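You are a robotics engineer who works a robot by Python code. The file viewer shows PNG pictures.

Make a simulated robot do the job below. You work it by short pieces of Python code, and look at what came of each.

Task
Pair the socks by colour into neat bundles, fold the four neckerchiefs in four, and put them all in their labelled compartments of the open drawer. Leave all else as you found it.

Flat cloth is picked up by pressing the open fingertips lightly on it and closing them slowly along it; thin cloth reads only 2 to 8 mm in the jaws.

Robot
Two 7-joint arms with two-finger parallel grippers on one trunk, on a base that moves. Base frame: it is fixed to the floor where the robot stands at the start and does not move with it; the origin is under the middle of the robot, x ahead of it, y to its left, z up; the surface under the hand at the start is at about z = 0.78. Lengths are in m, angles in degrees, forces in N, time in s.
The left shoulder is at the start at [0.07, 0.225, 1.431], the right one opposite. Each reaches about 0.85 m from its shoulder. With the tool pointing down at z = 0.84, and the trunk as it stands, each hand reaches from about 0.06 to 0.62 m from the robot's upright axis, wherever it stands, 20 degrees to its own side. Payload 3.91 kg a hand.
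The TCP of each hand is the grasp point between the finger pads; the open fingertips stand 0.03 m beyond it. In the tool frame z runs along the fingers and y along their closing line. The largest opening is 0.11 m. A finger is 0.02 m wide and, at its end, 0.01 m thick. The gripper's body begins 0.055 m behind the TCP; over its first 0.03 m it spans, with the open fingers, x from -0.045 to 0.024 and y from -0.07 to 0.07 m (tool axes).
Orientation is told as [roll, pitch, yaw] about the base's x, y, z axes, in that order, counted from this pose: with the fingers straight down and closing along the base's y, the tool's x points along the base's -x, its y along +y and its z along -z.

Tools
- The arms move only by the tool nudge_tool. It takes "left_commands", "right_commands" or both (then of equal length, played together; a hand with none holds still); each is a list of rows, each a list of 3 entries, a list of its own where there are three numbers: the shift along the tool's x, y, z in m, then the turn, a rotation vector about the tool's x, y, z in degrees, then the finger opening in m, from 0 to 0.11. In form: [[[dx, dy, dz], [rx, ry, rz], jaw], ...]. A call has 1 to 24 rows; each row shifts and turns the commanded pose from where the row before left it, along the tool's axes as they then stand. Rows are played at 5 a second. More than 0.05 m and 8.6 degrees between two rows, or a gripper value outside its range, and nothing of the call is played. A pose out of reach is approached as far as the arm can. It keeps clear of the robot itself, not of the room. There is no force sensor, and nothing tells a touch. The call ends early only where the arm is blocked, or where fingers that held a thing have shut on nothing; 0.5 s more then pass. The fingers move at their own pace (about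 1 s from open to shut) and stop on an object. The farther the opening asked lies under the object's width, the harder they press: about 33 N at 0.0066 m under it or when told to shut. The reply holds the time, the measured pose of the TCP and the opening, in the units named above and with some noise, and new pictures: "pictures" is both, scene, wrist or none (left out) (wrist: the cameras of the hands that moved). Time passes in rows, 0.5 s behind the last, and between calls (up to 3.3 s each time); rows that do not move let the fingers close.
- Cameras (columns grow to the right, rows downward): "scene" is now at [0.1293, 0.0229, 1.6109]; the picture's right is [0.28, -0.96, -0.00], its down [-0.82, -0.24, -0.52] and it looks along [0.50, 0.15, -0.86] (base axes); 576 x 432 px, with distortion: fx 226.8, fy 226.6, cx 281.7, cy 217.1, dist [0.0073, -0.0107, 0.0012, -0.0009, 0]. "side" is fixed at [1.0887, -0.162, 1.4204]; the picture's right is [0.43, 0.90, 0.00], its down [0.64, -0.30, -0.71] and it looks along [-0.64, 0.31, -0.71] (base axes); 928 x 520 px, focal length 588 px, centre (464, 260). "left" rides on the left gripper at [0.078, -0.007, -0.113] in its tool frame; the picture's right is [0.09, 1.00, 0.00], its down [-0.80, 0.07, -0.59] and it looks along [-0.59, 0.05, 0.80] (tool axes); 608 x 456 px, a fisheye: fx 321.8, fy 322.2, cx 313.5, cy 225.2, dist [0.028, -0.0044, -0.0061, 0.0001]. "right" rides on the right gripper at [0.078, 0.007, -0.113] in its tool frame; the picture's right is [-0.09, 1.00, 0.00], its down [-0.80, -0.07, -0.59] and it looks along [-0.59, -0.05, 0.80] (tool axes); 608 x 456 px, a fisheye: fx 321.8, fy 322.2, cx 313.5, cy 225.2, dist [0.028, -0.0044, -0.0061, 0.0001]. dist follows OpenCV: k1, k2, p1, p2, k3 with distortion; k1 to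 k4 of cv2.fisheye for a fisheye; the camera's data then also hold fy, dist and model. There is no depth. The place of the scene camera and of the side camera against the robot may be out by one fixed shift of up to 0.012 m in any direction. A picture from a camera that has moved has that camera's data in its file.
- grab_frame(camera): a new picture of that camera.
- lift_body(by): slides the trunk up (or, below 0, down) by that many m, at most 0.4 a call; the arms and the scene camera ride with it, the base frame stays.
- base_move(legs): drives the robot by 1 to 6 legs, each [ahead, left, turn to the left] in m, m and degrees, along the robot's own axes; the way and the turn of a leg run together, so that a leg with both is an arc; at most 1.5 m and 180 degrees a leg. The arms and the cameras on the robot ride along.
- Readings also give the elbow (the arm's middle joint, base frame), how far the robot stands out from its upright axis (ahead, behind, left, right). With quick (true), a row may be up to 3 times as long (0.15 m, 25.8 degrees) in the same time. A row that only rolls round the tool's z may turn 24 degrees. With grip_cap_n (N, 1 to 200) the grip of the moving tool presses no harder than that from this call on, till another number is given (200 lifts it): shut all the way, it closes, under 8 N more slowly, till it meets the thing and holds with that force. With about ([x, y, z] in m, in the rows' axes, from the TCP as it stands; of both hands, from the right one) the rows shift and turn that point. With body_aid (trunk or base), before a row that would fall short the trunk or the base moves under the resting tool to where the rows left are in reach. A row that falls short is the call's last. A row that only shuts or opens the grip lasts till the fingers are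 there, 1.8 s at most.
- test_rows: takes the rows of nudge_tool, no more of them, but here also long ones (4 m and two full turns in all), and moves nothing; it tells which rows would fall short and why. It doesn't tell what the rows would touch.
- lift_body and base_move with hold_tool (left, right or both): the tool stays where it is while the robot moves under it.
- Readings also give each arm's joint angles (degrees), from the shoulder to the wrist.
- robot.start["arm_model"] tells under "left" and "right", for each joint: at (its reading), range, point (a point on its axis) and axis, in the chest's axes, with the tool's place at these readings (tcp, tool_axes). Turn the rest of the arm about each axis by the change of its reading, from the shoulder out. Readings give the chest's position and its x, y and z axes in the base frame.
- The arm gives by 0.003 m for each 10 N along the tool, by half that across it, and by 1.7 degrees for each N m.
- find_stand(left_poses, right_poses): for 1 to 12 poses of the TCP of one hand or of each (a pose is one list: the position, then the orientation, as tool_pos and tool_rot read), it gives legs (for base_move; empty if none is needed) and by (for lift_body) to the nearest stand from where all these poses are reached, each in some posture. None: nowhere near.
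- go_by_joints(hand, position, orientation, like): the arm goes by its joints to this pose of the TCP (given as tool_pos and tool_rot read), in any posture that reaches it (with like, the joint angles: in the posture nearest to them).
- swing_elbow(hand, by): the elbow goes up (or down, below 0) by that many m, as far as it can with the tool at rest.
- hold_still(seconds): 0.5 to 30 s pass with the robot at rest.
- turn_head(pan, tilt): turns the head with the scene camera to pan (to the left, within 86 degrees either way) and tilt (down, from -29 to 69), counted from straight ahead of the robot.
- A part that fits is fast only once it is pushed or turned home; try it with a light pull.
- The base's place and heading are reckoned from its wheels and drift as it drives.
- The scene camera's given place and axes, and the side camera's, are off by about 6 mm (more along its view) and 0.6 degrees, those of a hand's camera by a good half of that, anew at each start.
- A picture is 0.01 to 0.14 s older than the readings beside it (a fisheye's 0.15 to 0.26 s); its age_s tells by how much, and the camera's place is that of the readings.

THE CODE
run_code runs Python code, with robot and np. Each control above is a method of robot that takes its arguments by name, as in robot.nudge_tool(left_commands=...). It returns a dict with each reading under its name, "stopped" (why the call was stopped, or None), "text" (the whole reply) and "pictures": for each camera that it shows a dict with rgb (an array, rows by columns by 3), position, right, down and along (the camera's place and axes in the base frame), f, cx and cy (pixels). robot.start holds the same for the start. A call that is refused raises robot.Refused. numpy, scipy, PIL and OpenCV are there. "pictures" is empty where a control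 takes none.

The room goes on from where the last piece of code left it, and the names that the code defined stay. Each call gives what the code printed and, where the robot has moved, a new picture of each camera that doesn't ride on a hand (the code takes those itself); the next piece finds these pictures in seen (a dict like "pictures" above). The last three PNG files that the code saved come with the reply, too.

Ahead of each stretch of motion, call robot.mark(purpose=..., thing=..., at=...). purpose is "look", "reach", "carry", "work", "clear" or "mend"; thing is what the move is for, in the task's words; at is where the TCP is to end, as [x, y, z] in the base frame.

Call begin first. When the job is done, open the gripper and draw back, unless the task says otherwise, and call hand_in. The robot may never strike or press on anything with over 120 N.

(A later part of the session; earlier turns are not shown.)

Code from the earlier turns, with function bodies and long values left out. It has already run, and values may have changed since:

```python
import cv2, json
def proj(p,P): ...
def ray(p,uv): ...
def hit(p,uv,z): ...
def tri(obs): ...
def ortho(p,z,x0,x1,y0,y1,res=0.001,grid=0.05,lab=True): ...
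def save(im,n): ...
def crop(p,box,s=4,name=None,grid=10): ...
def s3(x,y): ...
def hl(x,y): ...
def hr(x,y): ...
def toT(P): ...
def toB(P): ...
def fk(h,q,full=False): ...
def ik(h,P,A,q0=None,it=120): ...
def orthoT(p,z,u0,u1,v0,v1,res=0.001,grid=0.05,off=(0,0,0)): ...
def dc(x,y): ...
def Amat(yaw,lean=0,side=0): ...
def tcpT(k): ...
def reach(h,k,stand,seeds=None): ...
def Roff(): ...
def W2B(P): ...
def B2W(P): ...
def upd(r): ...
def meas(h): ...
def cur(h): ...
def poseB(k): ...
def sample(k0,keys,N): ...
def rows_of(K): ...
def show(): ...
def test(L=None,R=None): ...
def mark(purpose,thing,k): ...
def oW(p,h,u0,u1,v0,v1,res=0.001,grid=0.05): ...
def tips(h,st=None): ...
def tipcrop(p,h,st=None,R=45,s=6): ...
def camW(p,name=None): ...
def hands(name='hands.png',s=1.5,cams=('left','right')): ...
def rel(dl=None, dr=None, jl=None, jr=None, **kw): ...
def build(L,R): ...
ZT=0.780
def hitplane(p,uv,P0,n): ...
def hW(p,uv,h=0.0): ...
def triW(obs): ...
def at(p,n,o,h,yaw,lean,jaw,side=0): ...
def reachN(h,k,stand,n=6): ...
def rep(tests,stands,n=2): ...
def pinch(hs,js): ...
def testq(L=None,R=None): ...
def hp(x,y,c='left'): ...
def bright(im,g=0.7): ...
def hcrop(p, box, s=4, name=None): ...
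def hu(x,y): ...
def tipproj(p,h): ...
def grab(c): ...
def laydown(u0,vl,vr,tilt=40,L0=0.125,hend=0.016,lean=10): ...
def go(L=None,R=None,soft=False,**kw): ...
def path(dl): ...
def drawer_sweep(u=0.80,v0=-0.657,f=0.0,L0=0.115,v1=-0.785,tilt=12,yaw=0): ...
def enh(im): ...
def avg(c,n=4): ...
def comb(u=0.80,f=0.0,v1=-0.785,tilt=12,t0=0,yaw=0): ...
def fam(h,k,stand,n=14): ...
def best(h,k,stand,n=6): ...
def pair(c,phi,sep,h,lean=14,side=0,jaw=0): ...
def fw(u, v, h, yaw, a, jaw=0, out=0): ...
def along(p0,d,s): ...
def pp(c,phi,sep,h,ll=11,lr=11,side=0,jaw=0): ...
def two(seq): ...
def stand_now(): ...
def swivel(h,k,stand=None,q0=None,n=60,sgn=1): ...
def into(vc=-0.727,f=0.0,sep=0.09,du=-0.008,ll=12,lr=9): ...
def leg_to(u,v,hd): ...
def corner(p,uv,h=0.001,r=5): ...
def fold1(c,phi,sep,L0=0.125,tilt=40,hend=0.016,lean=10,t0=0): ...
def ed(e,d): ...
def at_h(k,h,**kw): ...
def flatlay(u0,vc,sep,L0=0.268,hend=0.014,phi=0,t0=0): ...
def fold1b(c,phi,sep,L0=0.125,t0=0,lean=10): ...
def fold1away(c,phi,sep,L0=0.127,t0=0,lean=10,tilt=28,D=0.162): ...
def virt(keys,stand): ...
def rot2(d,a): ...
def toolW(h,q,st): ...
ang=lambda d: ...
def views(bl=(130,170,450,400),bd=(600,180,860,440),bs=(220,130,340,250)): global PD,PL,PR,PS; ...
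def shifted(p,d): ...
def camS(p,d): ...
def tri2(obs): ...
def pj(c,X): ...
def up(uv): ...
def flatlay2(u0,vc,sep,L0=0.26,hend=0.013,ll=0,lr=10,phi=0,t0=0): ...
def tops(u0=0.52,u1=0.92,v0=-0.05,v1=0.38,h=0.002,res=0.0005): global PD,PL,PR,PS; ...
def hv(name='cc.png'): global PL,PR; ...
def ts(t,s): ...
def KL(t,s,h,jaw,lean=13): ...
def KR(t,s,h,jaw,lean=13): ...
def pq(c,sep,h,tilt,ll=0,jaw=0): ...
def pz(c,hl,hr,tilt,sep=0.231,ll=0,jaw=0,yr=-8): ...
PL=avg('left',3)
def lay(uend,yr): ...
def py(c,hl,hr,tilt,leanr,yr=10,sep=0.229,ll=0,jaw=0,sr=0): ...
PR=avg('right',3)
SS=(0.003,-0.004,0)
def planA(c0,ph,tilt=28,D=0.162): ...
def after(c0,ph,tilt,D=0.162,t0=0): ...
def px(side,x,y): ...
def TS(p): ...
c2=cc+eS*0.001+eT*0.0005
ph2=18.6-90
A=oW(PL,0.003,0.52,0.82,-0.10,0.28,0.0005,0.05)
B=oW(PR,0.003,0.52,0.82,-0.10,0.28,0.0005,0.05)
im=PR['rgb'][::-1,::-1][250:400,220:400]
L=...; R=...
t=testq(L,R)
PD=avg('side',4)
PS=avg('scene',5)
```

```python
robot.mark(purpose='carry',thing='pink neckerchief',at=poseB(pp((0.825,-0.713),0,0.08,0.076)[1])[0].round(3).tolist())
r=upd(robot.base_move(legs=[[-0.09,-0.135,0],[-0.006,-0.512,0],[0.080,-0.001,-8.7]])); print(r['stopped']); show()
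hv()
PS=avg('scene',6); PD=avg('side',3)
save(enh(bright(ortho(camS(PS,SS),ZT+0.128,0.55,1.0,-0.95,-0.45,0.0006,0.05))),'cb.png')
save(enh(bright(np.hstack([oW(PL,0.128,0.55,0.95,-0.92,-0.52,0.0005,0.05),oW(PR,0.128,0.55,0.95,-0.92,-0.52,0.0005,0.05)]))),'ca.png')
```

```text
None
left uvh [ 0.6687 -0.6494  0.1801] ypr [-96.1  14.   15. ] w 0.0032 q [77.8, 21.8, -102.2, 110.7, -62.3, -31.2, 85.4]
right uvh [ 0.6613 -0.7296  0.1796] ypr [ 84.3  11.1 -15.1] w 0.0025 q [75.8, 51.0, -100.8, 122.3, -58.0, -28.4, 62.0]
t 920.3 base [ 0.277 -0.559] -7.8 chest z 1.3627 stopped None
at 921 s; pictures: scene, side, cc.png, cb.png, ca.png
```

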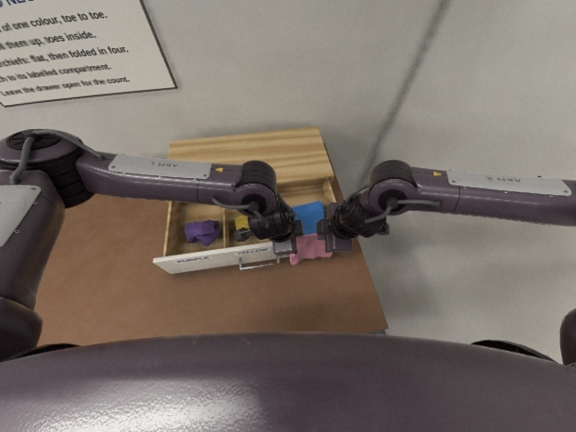

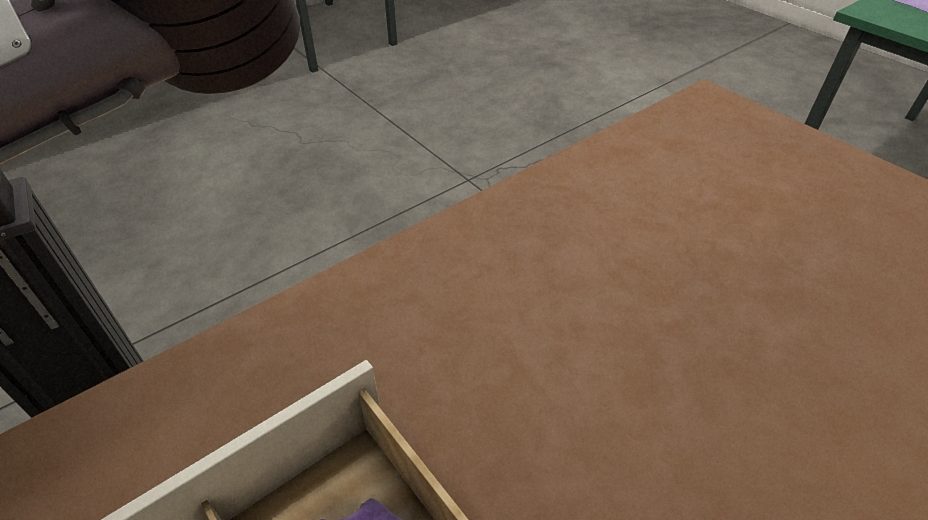

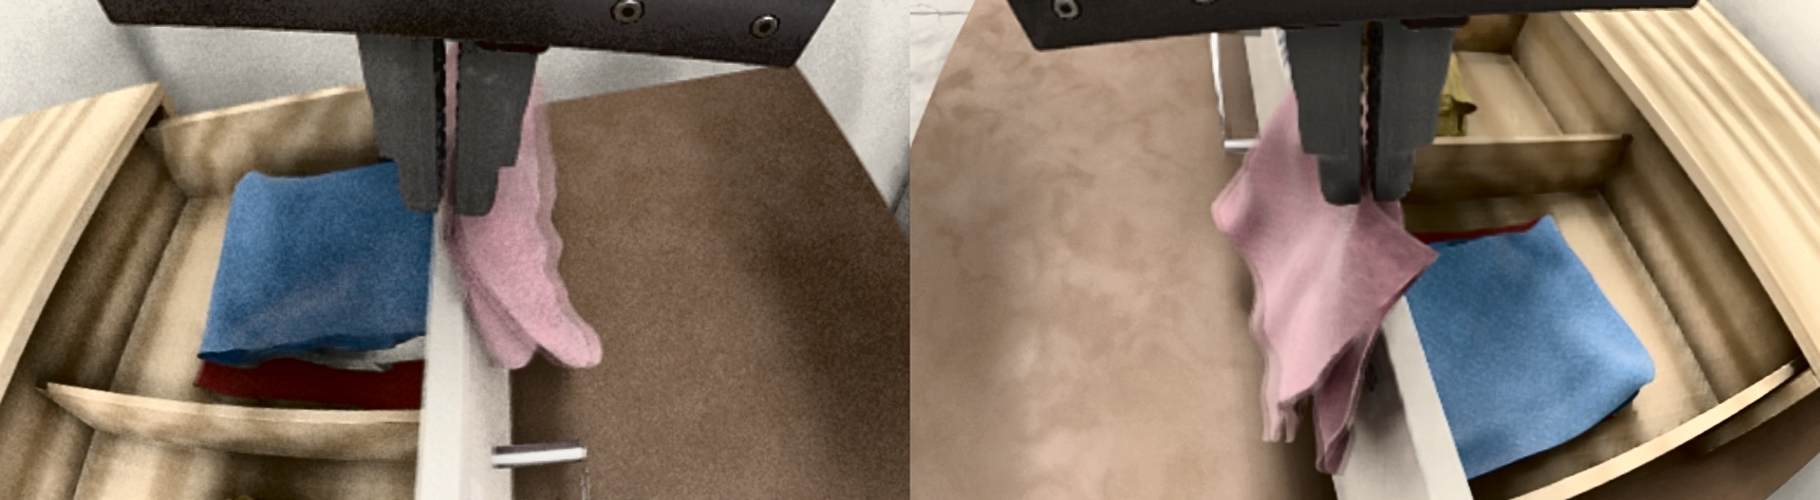

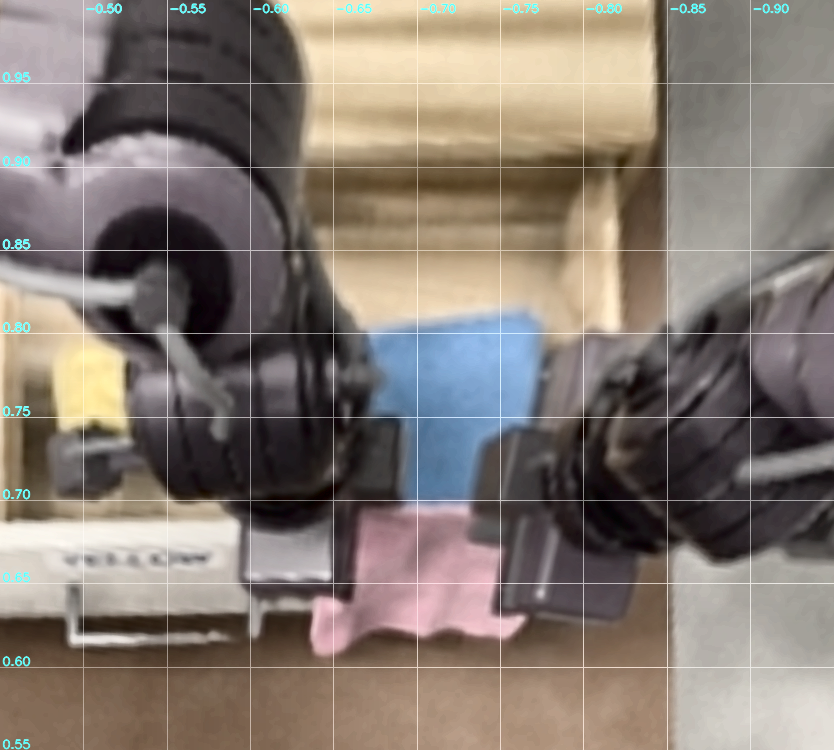

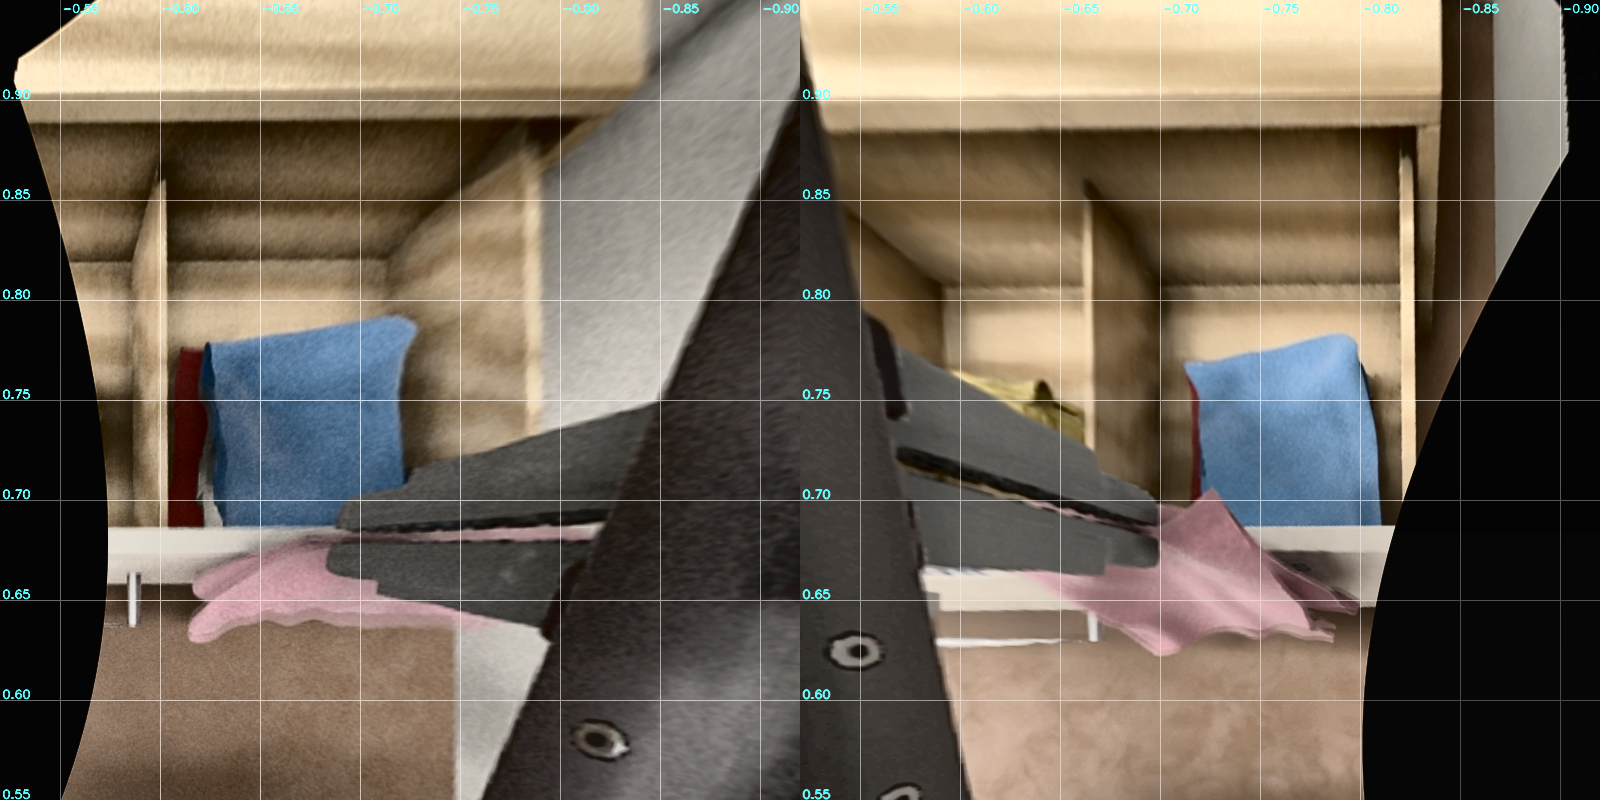

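```python
for nm,a,b in [('divider far top',(48,385),(1625,137)),('blue far-left',(200,356),(1548,215)),('blue far-right',(245,174),(1653,372)),('wall far top',(150,128),(1795,367))]:
    print(nm,triW([(PL,px('L',*a)),(PR,px('R',*b))]))
L,R=into(-0.711,0.028,0.080,-0.004,14,10); print(testq(L,R))
for t,k in R: print(t,np.round(k,3))
```

```text
divider far top (array([ 0.923 , -0.6193,  0.0804]), [0.0007, 0.0007])
blue far-left (array([ 0.8403, -0.6616,  0.0529]), [0.0001, 0.0001])
blue far-right (array([ 0.8364, -0.7855,  0.0751]), [0.0004, 0.0004])
wall far top (array([ 0.9246, -0.8233,  0.0985]), [0.0016, 0.0016])
every row is in reach
4 [  0.694  -0.747   0.178  87.     10.    -12.      0.   ]
9 [ 0.741 -0.751  0.156 90.    10.    -6.     0.   ]
14 [ 0.778 -0.751  0.127 90.    10.    -1.     0.   ]
19 [ 0.806 -0.751  0.099 90.    10.     0.     0.   ]
24 [ 8.25e-01 -7.51e-01  7.80e-02  9.00e+01  1.00e+01  0.00e+00  0.00e+00]
at 921 s; pictures: scene, side
```

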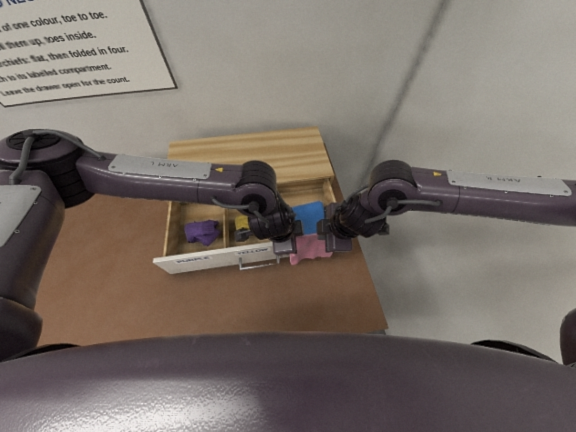

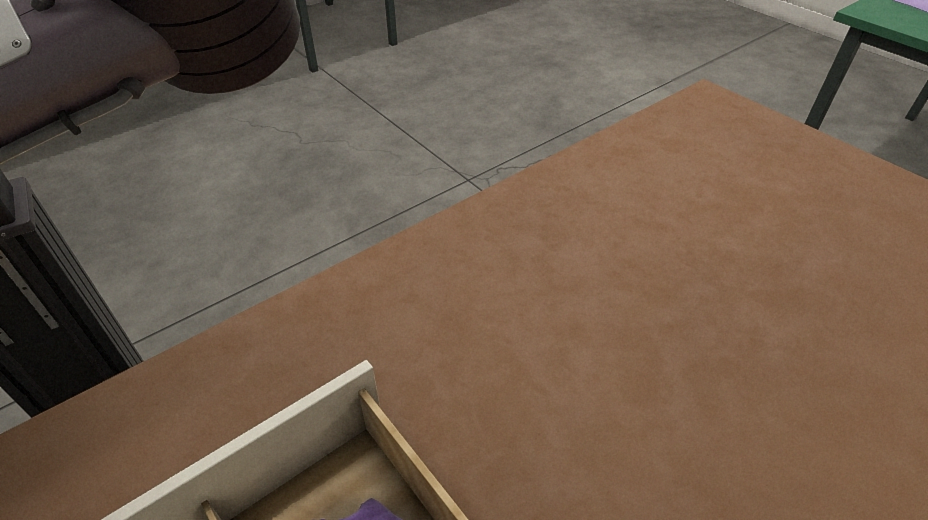

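```python
L,R=into(-0.710,0.027,0.080,-0.001,14,10); t=testq(L,R); print(t); assert t.startswith('every')
mark('carry','pink neckerchief',R[-1][1])
go(L,R); show(); hv()
PS=avg('scene',6)
save(enh(bright(np.hstack([oW(PL,0.06,0.66,0.92,-0.86,-0.58,0.0004,0.05),oW(PR,0.06,0.66,0.92,-0.86,-0.58,0.0004,0.05)]))),'ca.png')
save(enh(bright(ortho(camS(PS,SS),ZT+0.06,0.62,0.97,-0.90,-0.55,0.0005,0.05))),'cb.png')
```

```text
every row is in reach
   left off [ 0.2 -0.5 -0.2] [ 0.1 -0.   0.2] w 0.0032
   right off [-0.3  1.1  0.4] [ 0.  -0.1 -0.2] w 0.0025
left uvh [ 0.8282 -0.6705  0.0768] ypr [-89.9  14.    0.2] w 0.0032 q [71.2, 1.7, -104.5, 46.2, -54.6, 4.3, 54.1]
right uvh [ 0.8277 -0.7489  0.0774] ypr [90.   9.9 -0.2] w 0.0025 q [73.4, 16.3, -105.4, 51.1, -59.3, 8.1, 29.6]
t 926.8 base [ 0.277 -0.559] -7.8 chest z 1.3634 stopped None
at 927 s; pictures: scene, side, cc.png, ca.png, cb.png
```

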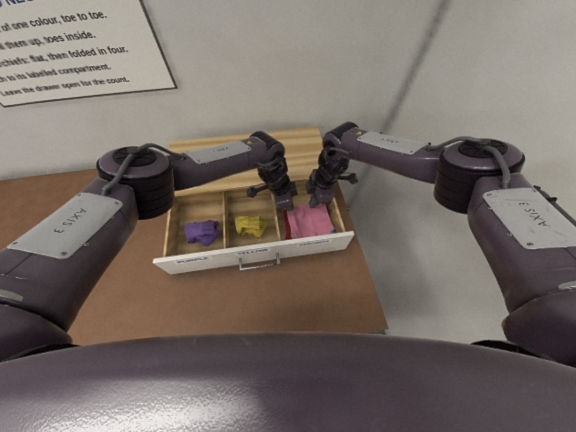

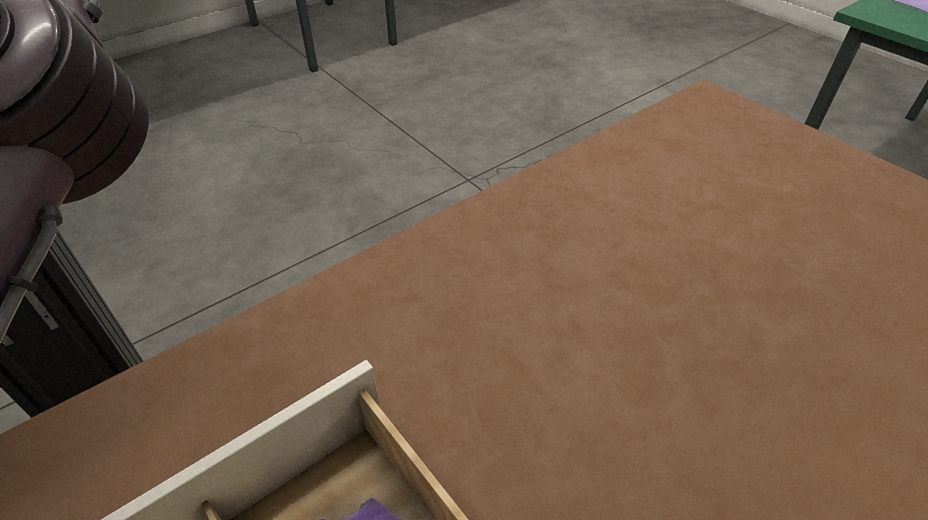

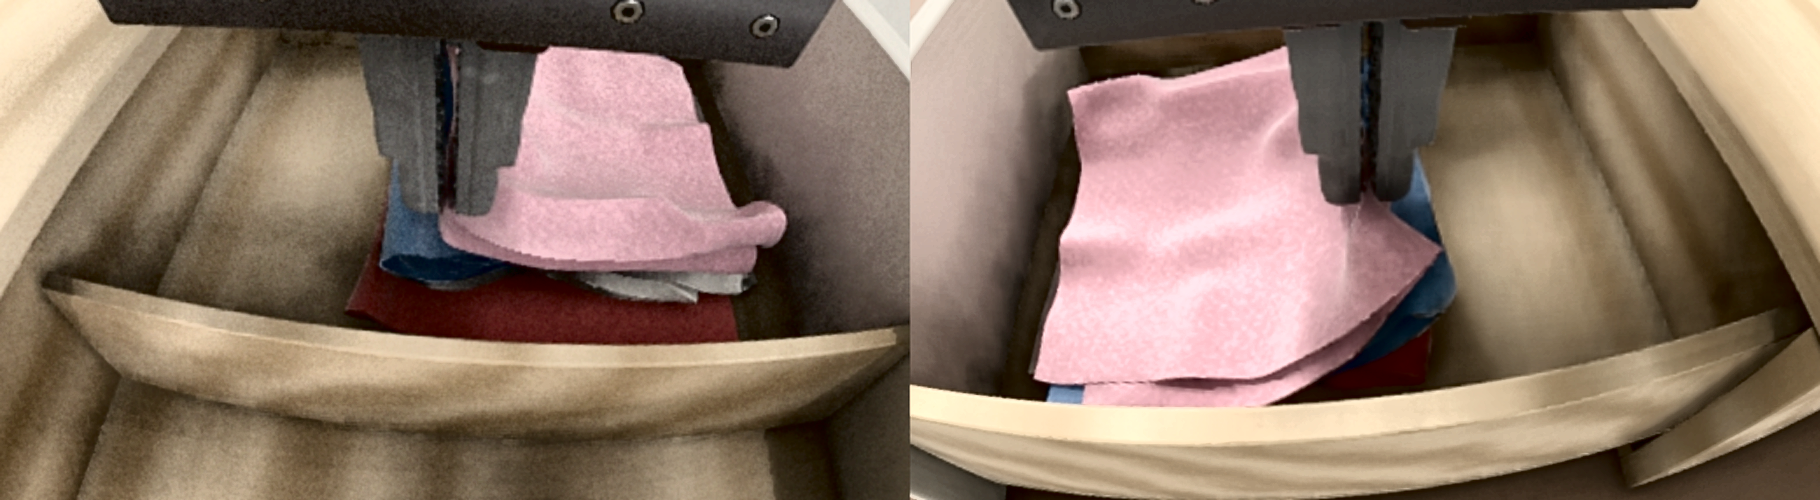

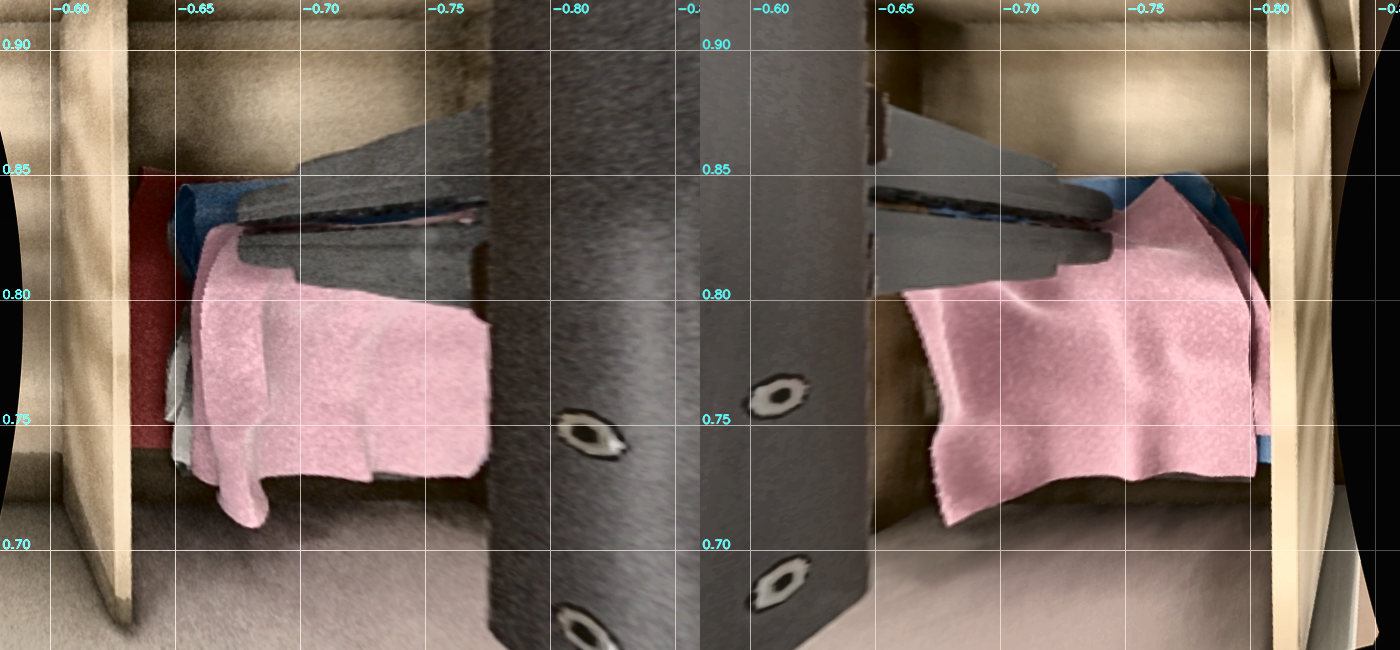

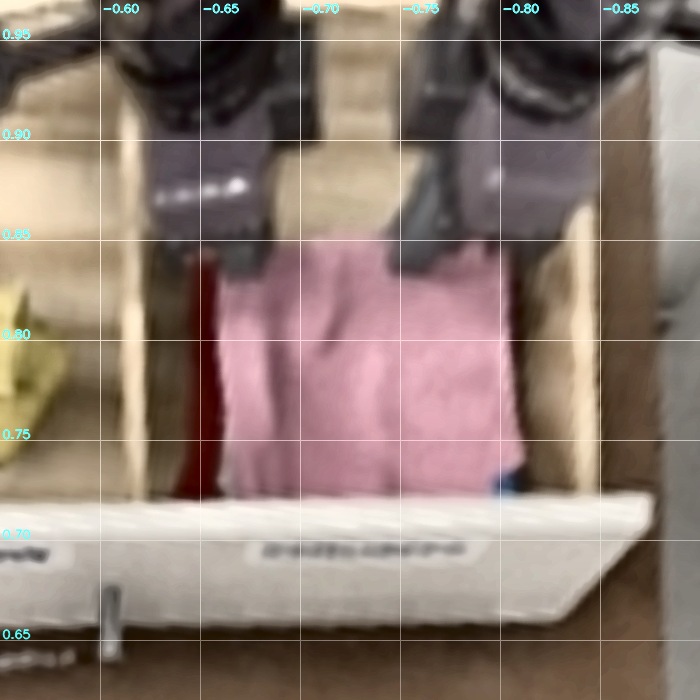

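```python
vc=-0.710
L,R=two([(2,pp((0.831,vc),0,0.080,0.074,14,10,0,0.018)),(4,pp((0.835,vc),0,0.080,0.074,14,10,0,0.032)),(7,pp((0.836,vc),0,0.080,0.076,14,10,0,0.034)),(13,pp((0.834,vc),0,0.084,0.12,14,10,0,0.036)),(20,pp((0.79,vc-0.005),0,0.12,0.18,14,10,0,0.04))])
t=testq(L,R); print(t); assert t.startswith('every')
mark('clear','pink neckerchief',R[-1][1])
go(L,R); show(); hv()
PS=avg('scene',6)
save(enh(bright(np.hstack([oW(PL,0.06,0.66,0.92,-0.86,-0.58,0.0004,0.05),oW(PR,0.06,0.66,0.92,-0.86,-0.58,0.0004,0.05)]))),'ca.png')
save(enh(bright(ortho(camS(PS,SS),ZT+0.05,0.60,0.97,-0.92,-0.22,0.0005,0.05))),'cb.png')
```

```text
every row is in reach
   left off [-0.   0.8  0.9] [-0.1  0.2 -0.2] w 0.041
   right off [-0.8 -0.6  0.4] [-0.2  0.2  0.4] w 0.0384
left uvh [ 0.79   -0.6542  0.1809] ypr [-90.1  14.2  -0.2] w 0.041 q [80.2, 15.6, -97.3, 75.7, -64.8, -1.2, 66.6]
right uvh [ 0.7892 -0.7756  0.1804] ypr [89.8 10.2  0.4] w 0.0384 q [82.2, 32.9, -98.7, 77.4, -70.0, 4.6, 37.0]
t 931.5 base [ 0.277 -0.559] -7.8 chest z 1.3633 stopped None
at 932 s; pictures: scene, side, cc.png, ca.png, cb.png
```

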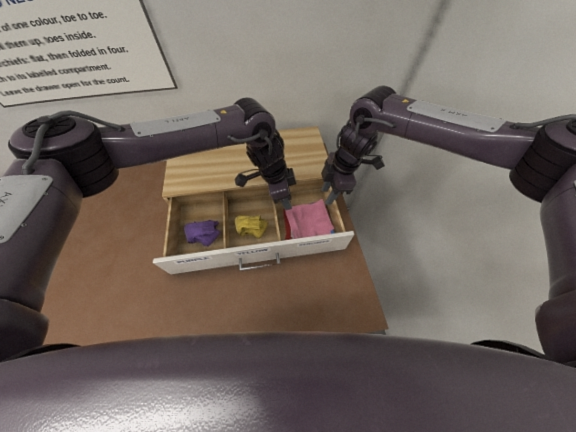

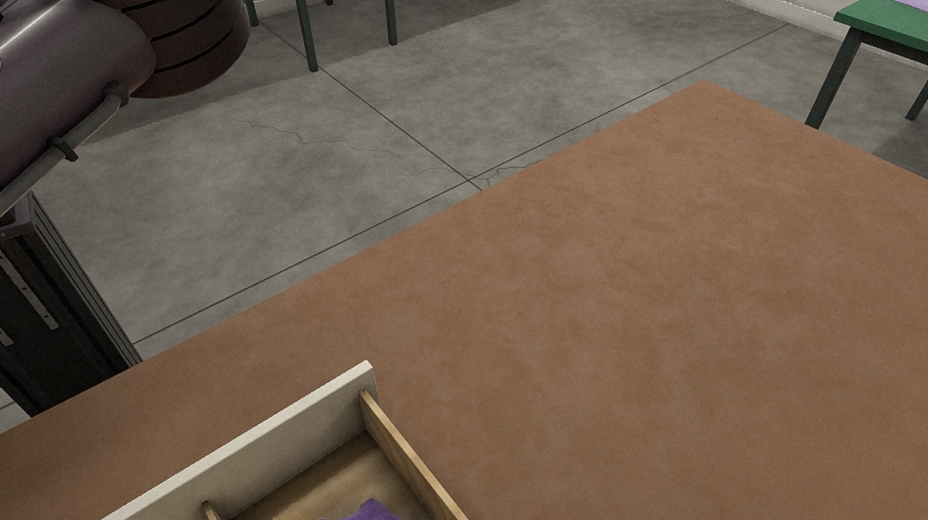

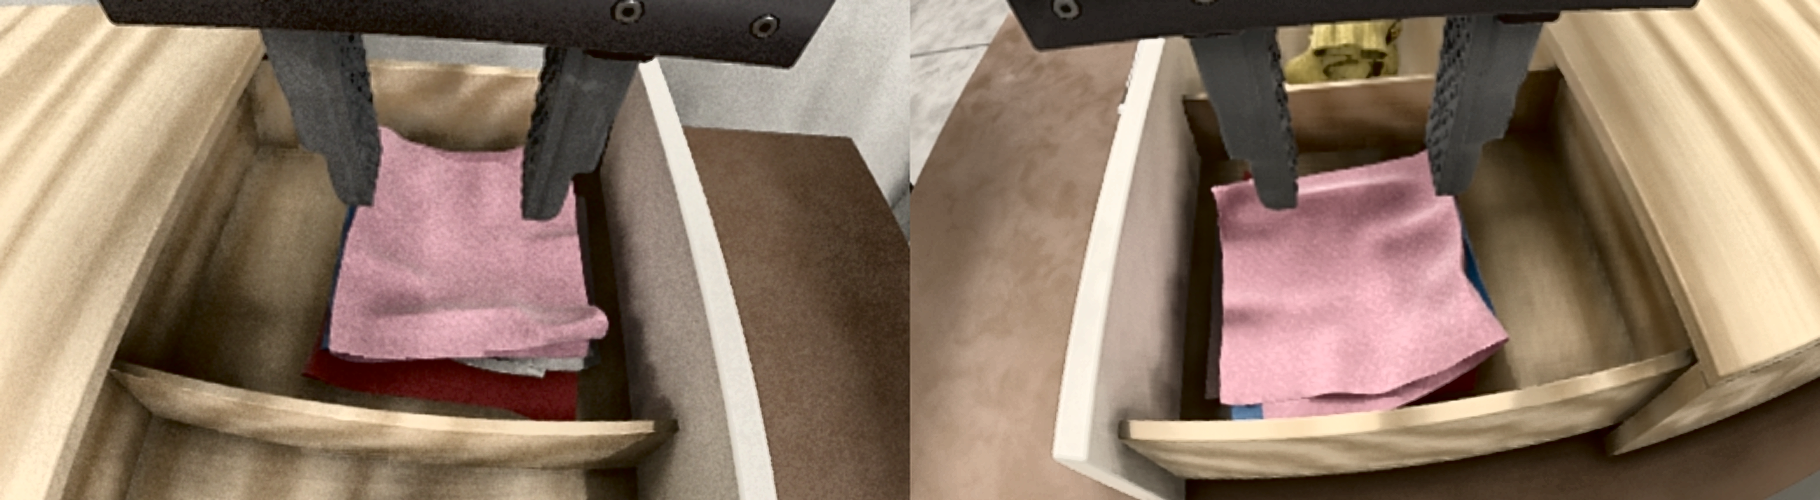

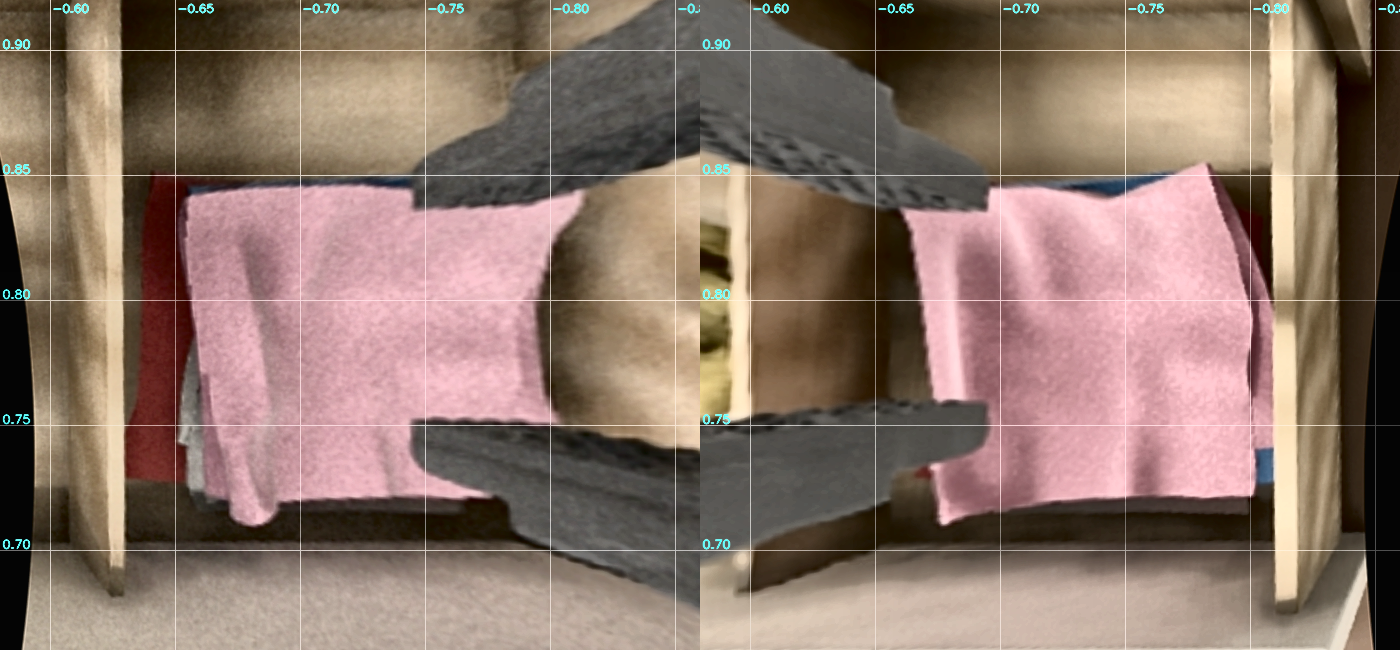

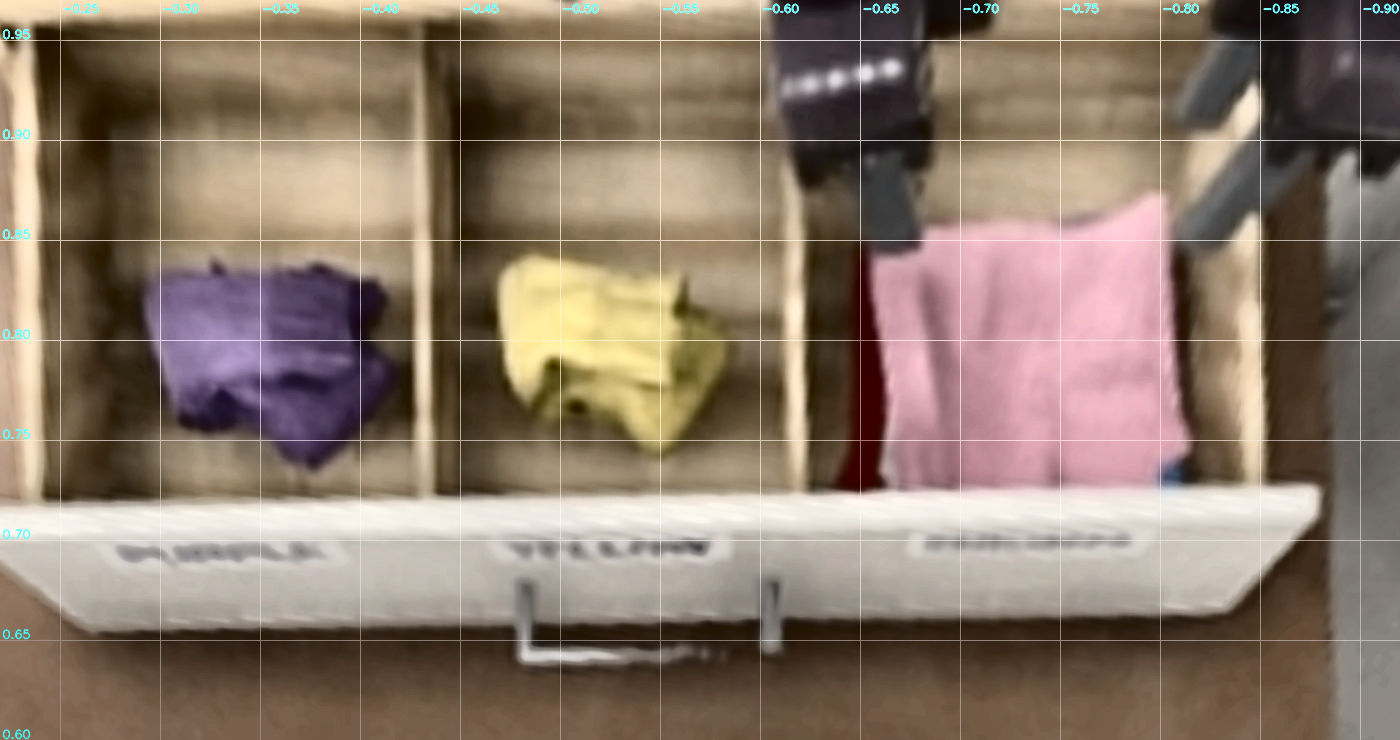

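```python
for nm,a,b in [('pink far-right',(383,126),(1508,339)),('pink near-left',(604,318),(1213,187)),('pink far-left',(332,345),(1428,150))]:
    print(nm,triW([(PL,px('L',*a)),(PR,px('R',*b))]))
print('near-right',hW(PR,px('R',1221,403),0.05),'lower half near-right',hW(PR,px('R',1262,412),0.045))
P=hands('ca.png',1.5)
PS=avg('scene',8); save(enh(bright(crop(PS,(145,180,365,285),8))),'cb.png')
```

```text
pink far-right (array([ 0.8422, -0.7918,  0.0806]), [0.0062, 0.0062])
pink near-left (array([ 0.7131, -0.6805,  0.0648]), [0.0, 0.0])
pink far-left (array([ 0.8396, -0.6588,  0.0574]), [0.0014, 0.0014])
near-right [ 0.7201 -0.7985] lower half near-right [ 0.7384 -0.802 ]
at 932 s; pictures: ca.png, cb.png
```

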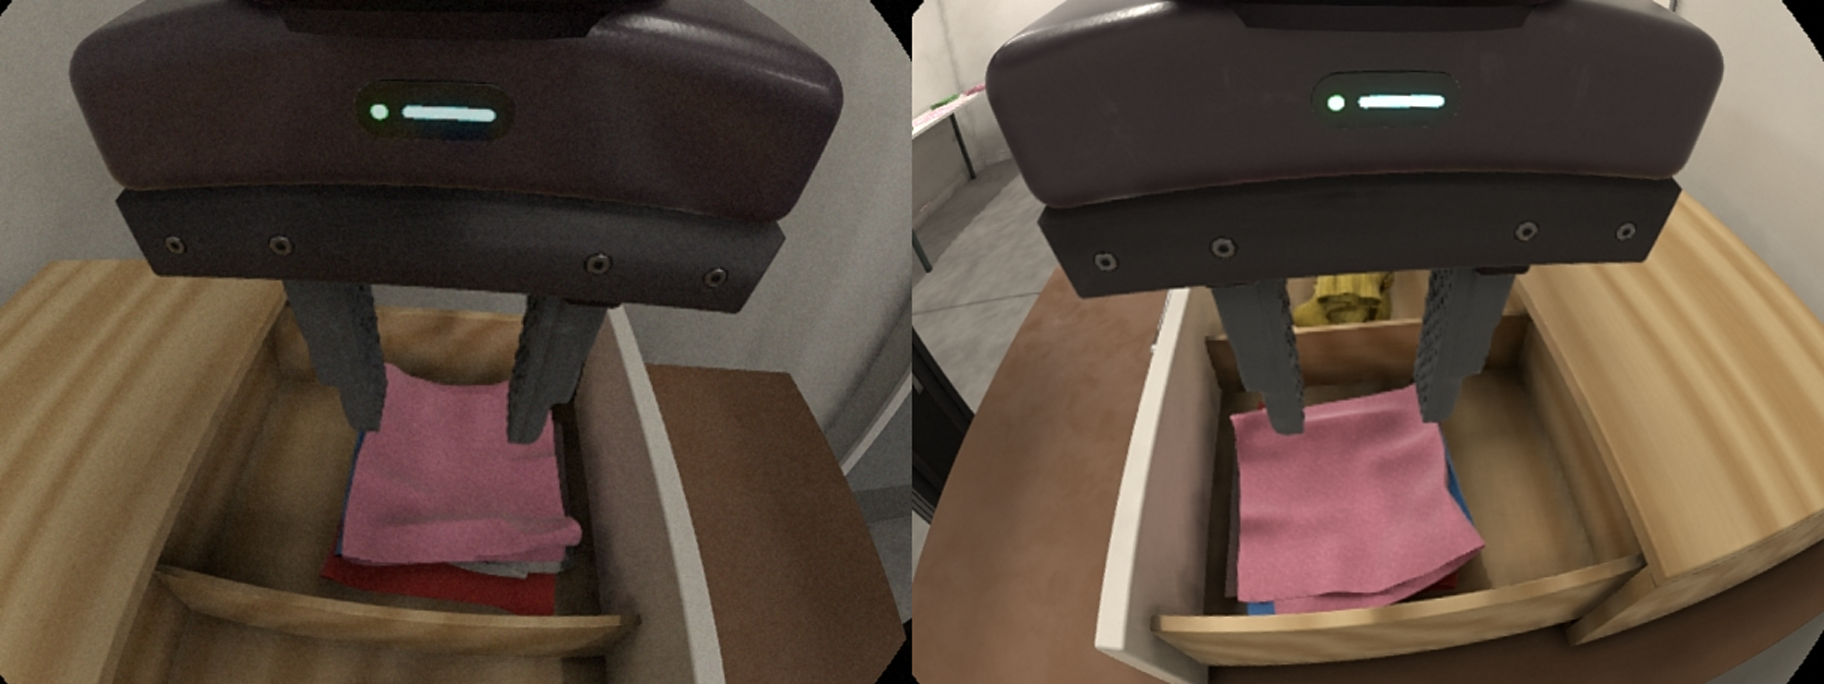

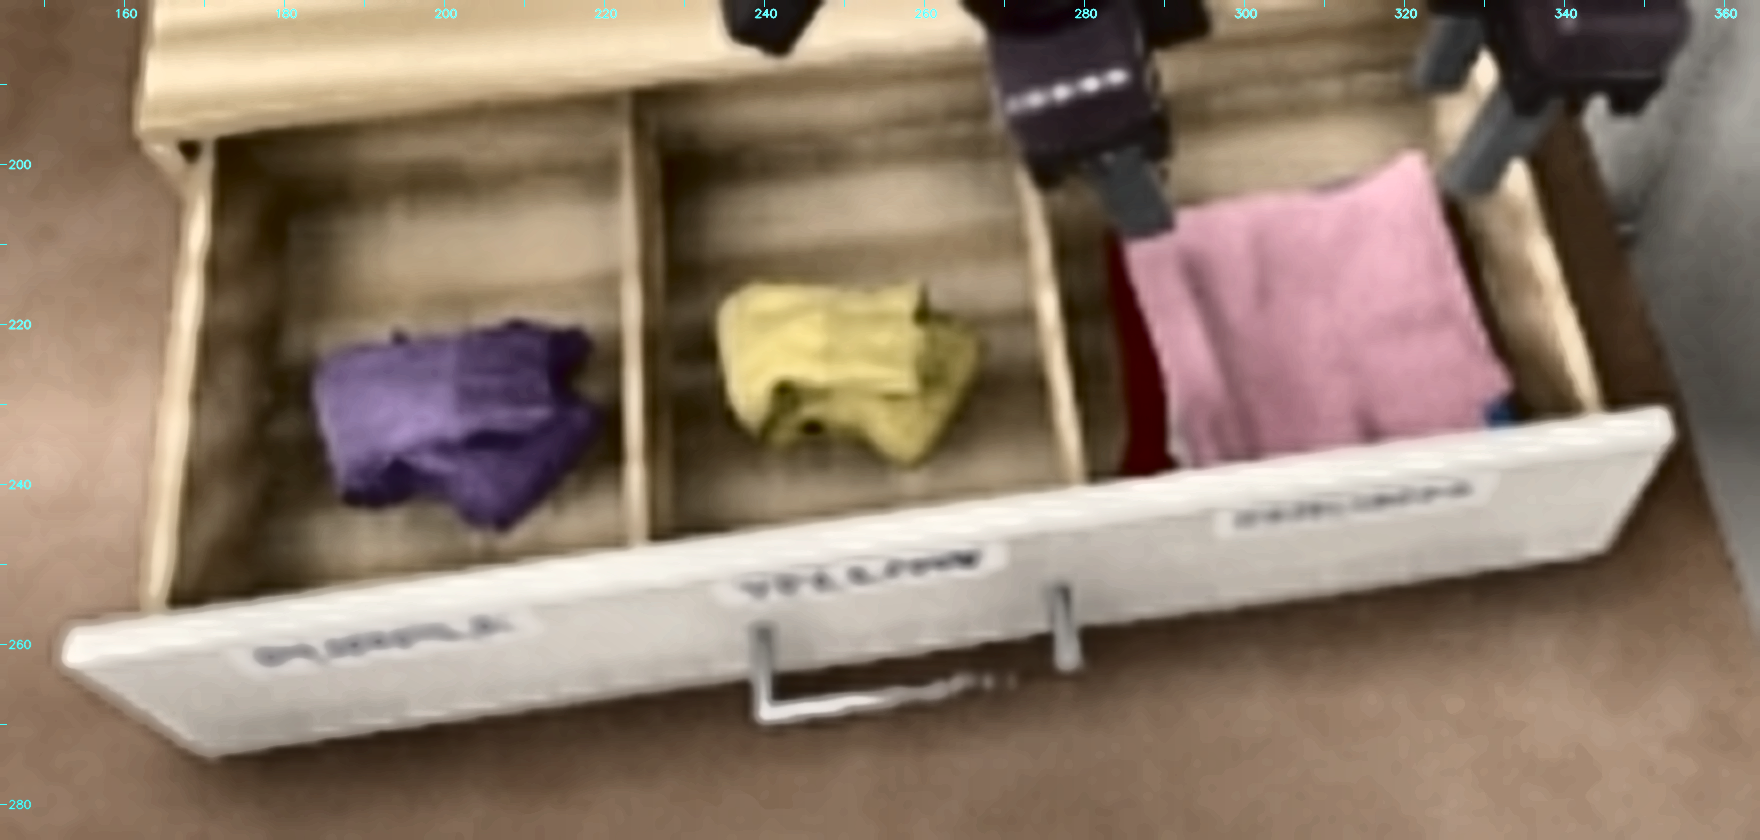

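```python
L,R=two([(5,pp((0.745,-0.705),-2,0.17,0.215,12,10,0,0.06)),(14,pp((0.60,-0.645),-7,0.32,0.235,8,8,0,0.08))])
t=testq(L,R); print(t); assert t.startswith('every')
mark('clear','open drawer',R[-1][1])
go(L,R); show()
PS=avg('scene',8); save(enh(bright(crop(PS,(145,170,365,285),8))),'cb.png')
P=hands('ca.png',1.5)
```

```text
every row is in reach
   left off [-0.3  0.1 -0.2] [0.  0.1 0.1] w 0.0799
   right off [ 0.1 -0.3 -0.8] [ 0.2 -0.  -0.2] w 0.0805
left uvh [ 0.6192 -0.4861  0.2348] ypr [-97.    8.1   0.1] w 0.0799 q [87.5, 49.9, -100.5, 131.0, -73.5, -8.3, 80.0]
right uvh [ 0.5806 -0.8041  0.2342] ypr [83.2  8.  -0.2] w 0.0805 q [83.3, 66.6, -96.0, 131.7, -75.3, -6.7, 62.6]
t 935.3 base [ 0.277 -0.559] -7.8 chest z 1.3637 stopped None
at 935 s; pictures: scene, side, cb.png, ca.png
```

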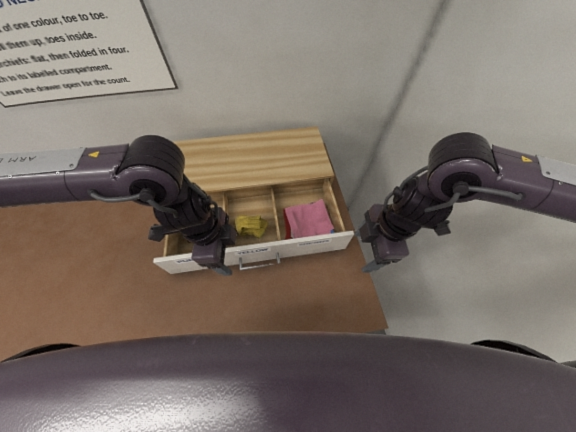

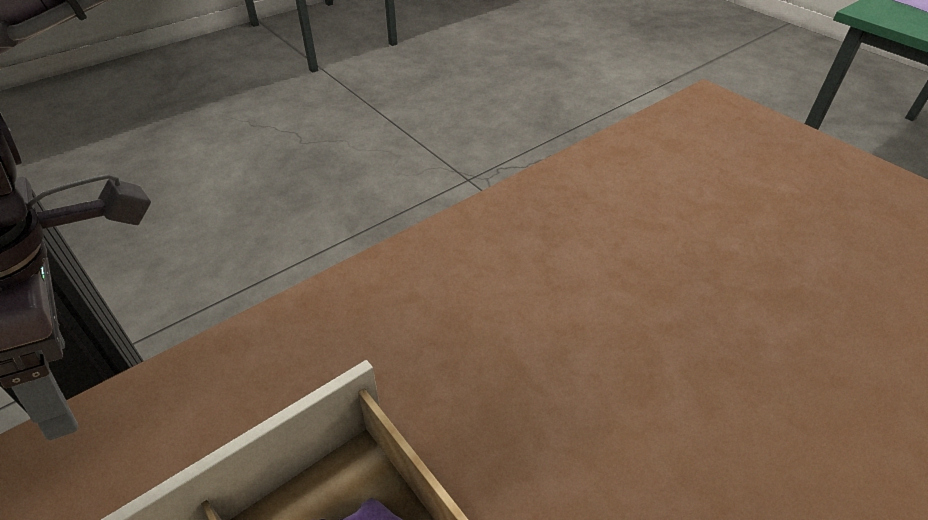

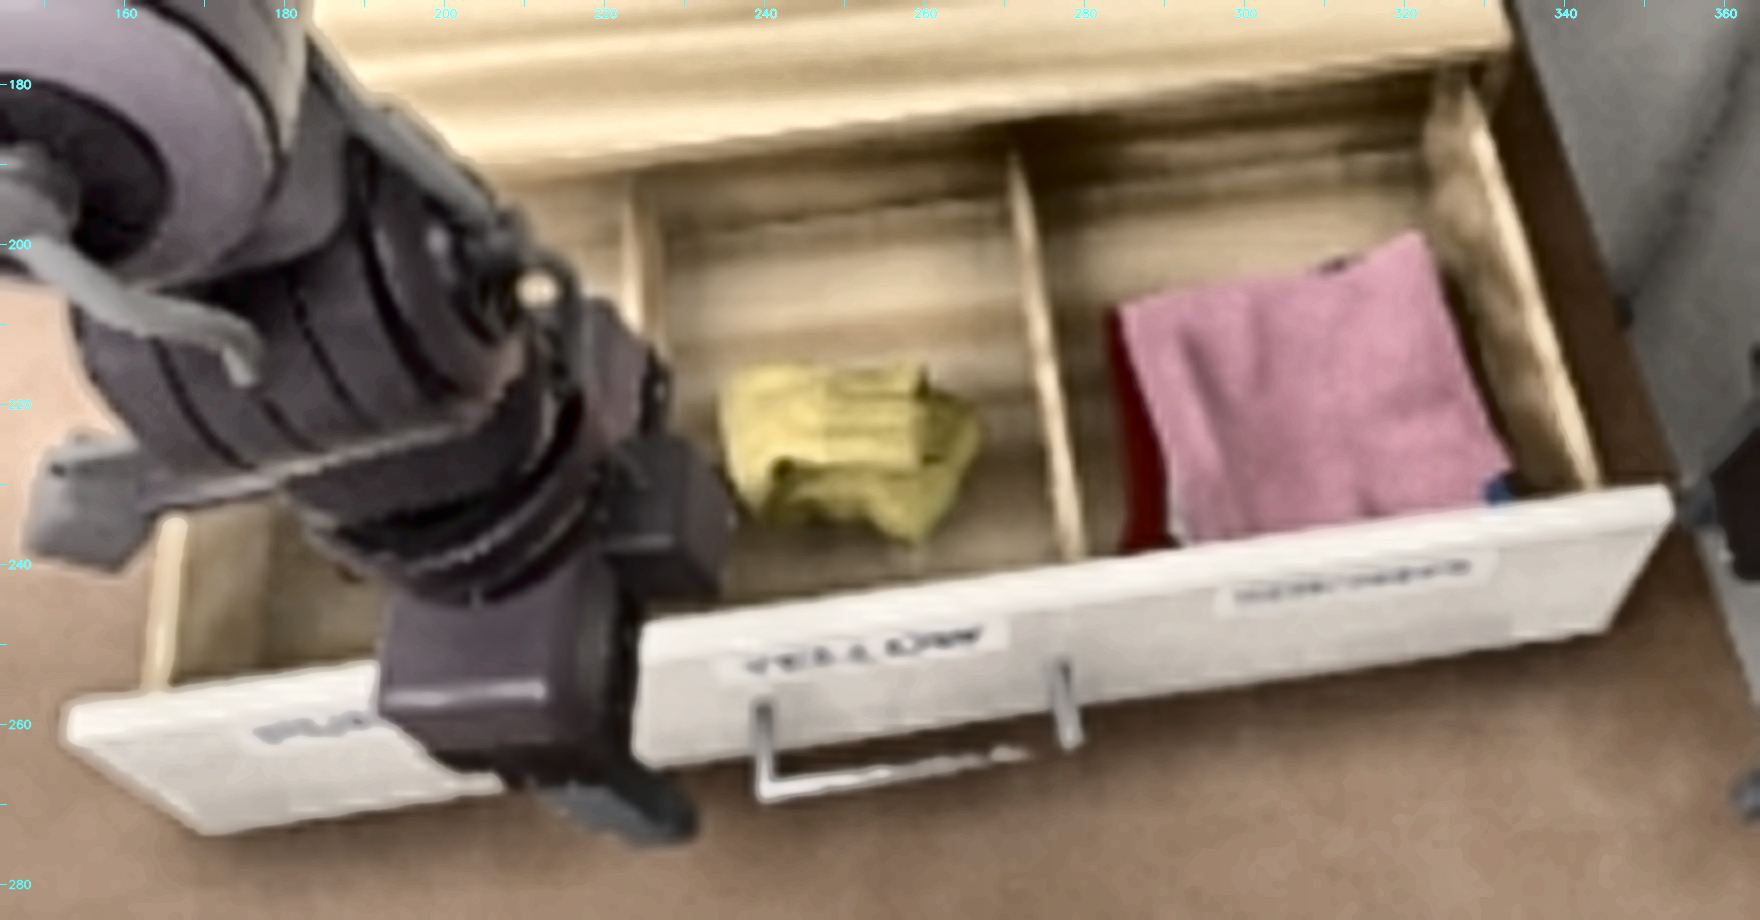

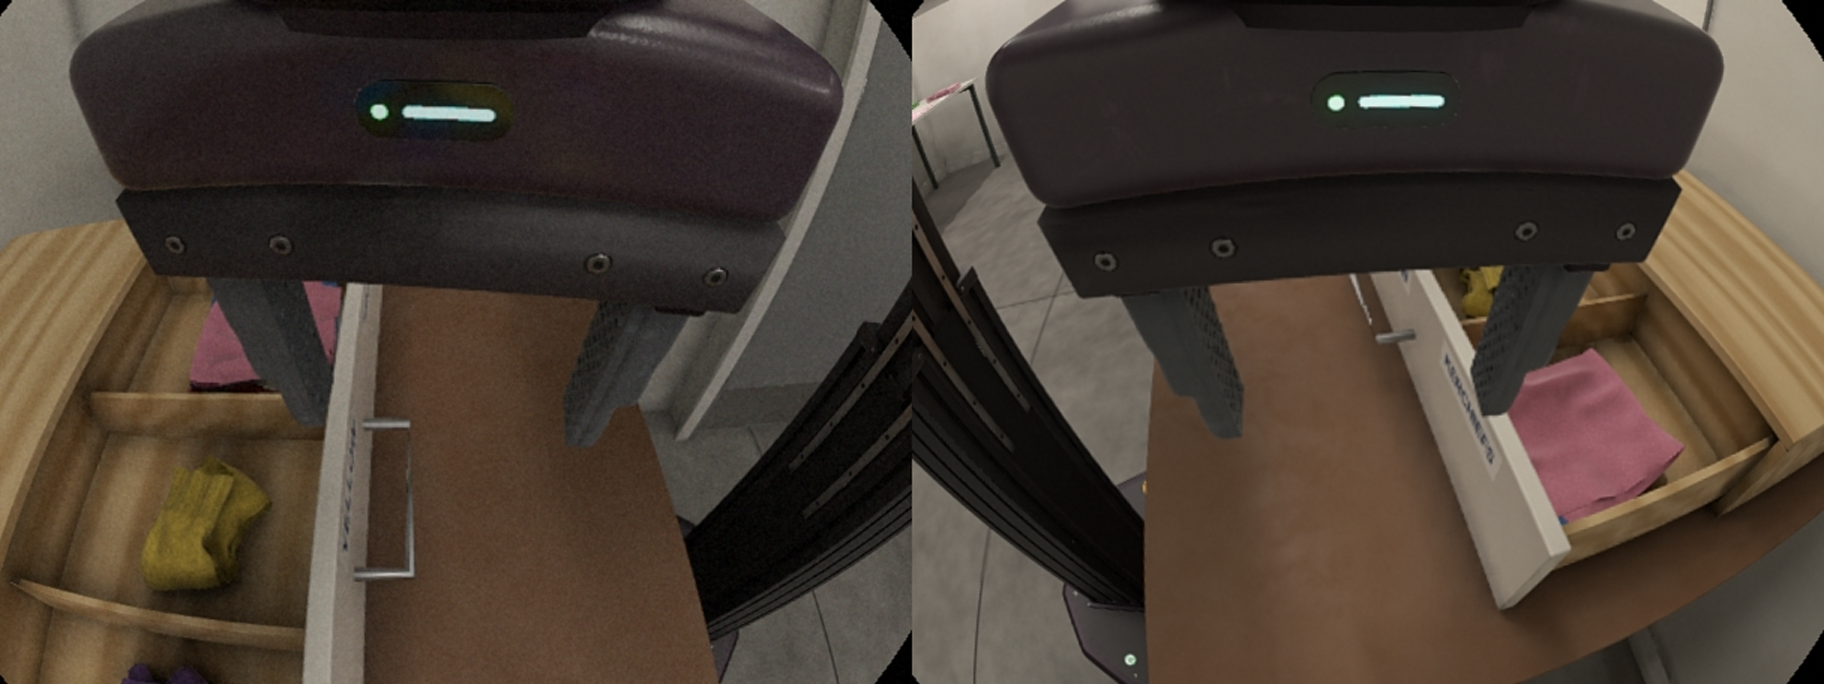

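Request:
hand_in()

```text
Handed in.
```

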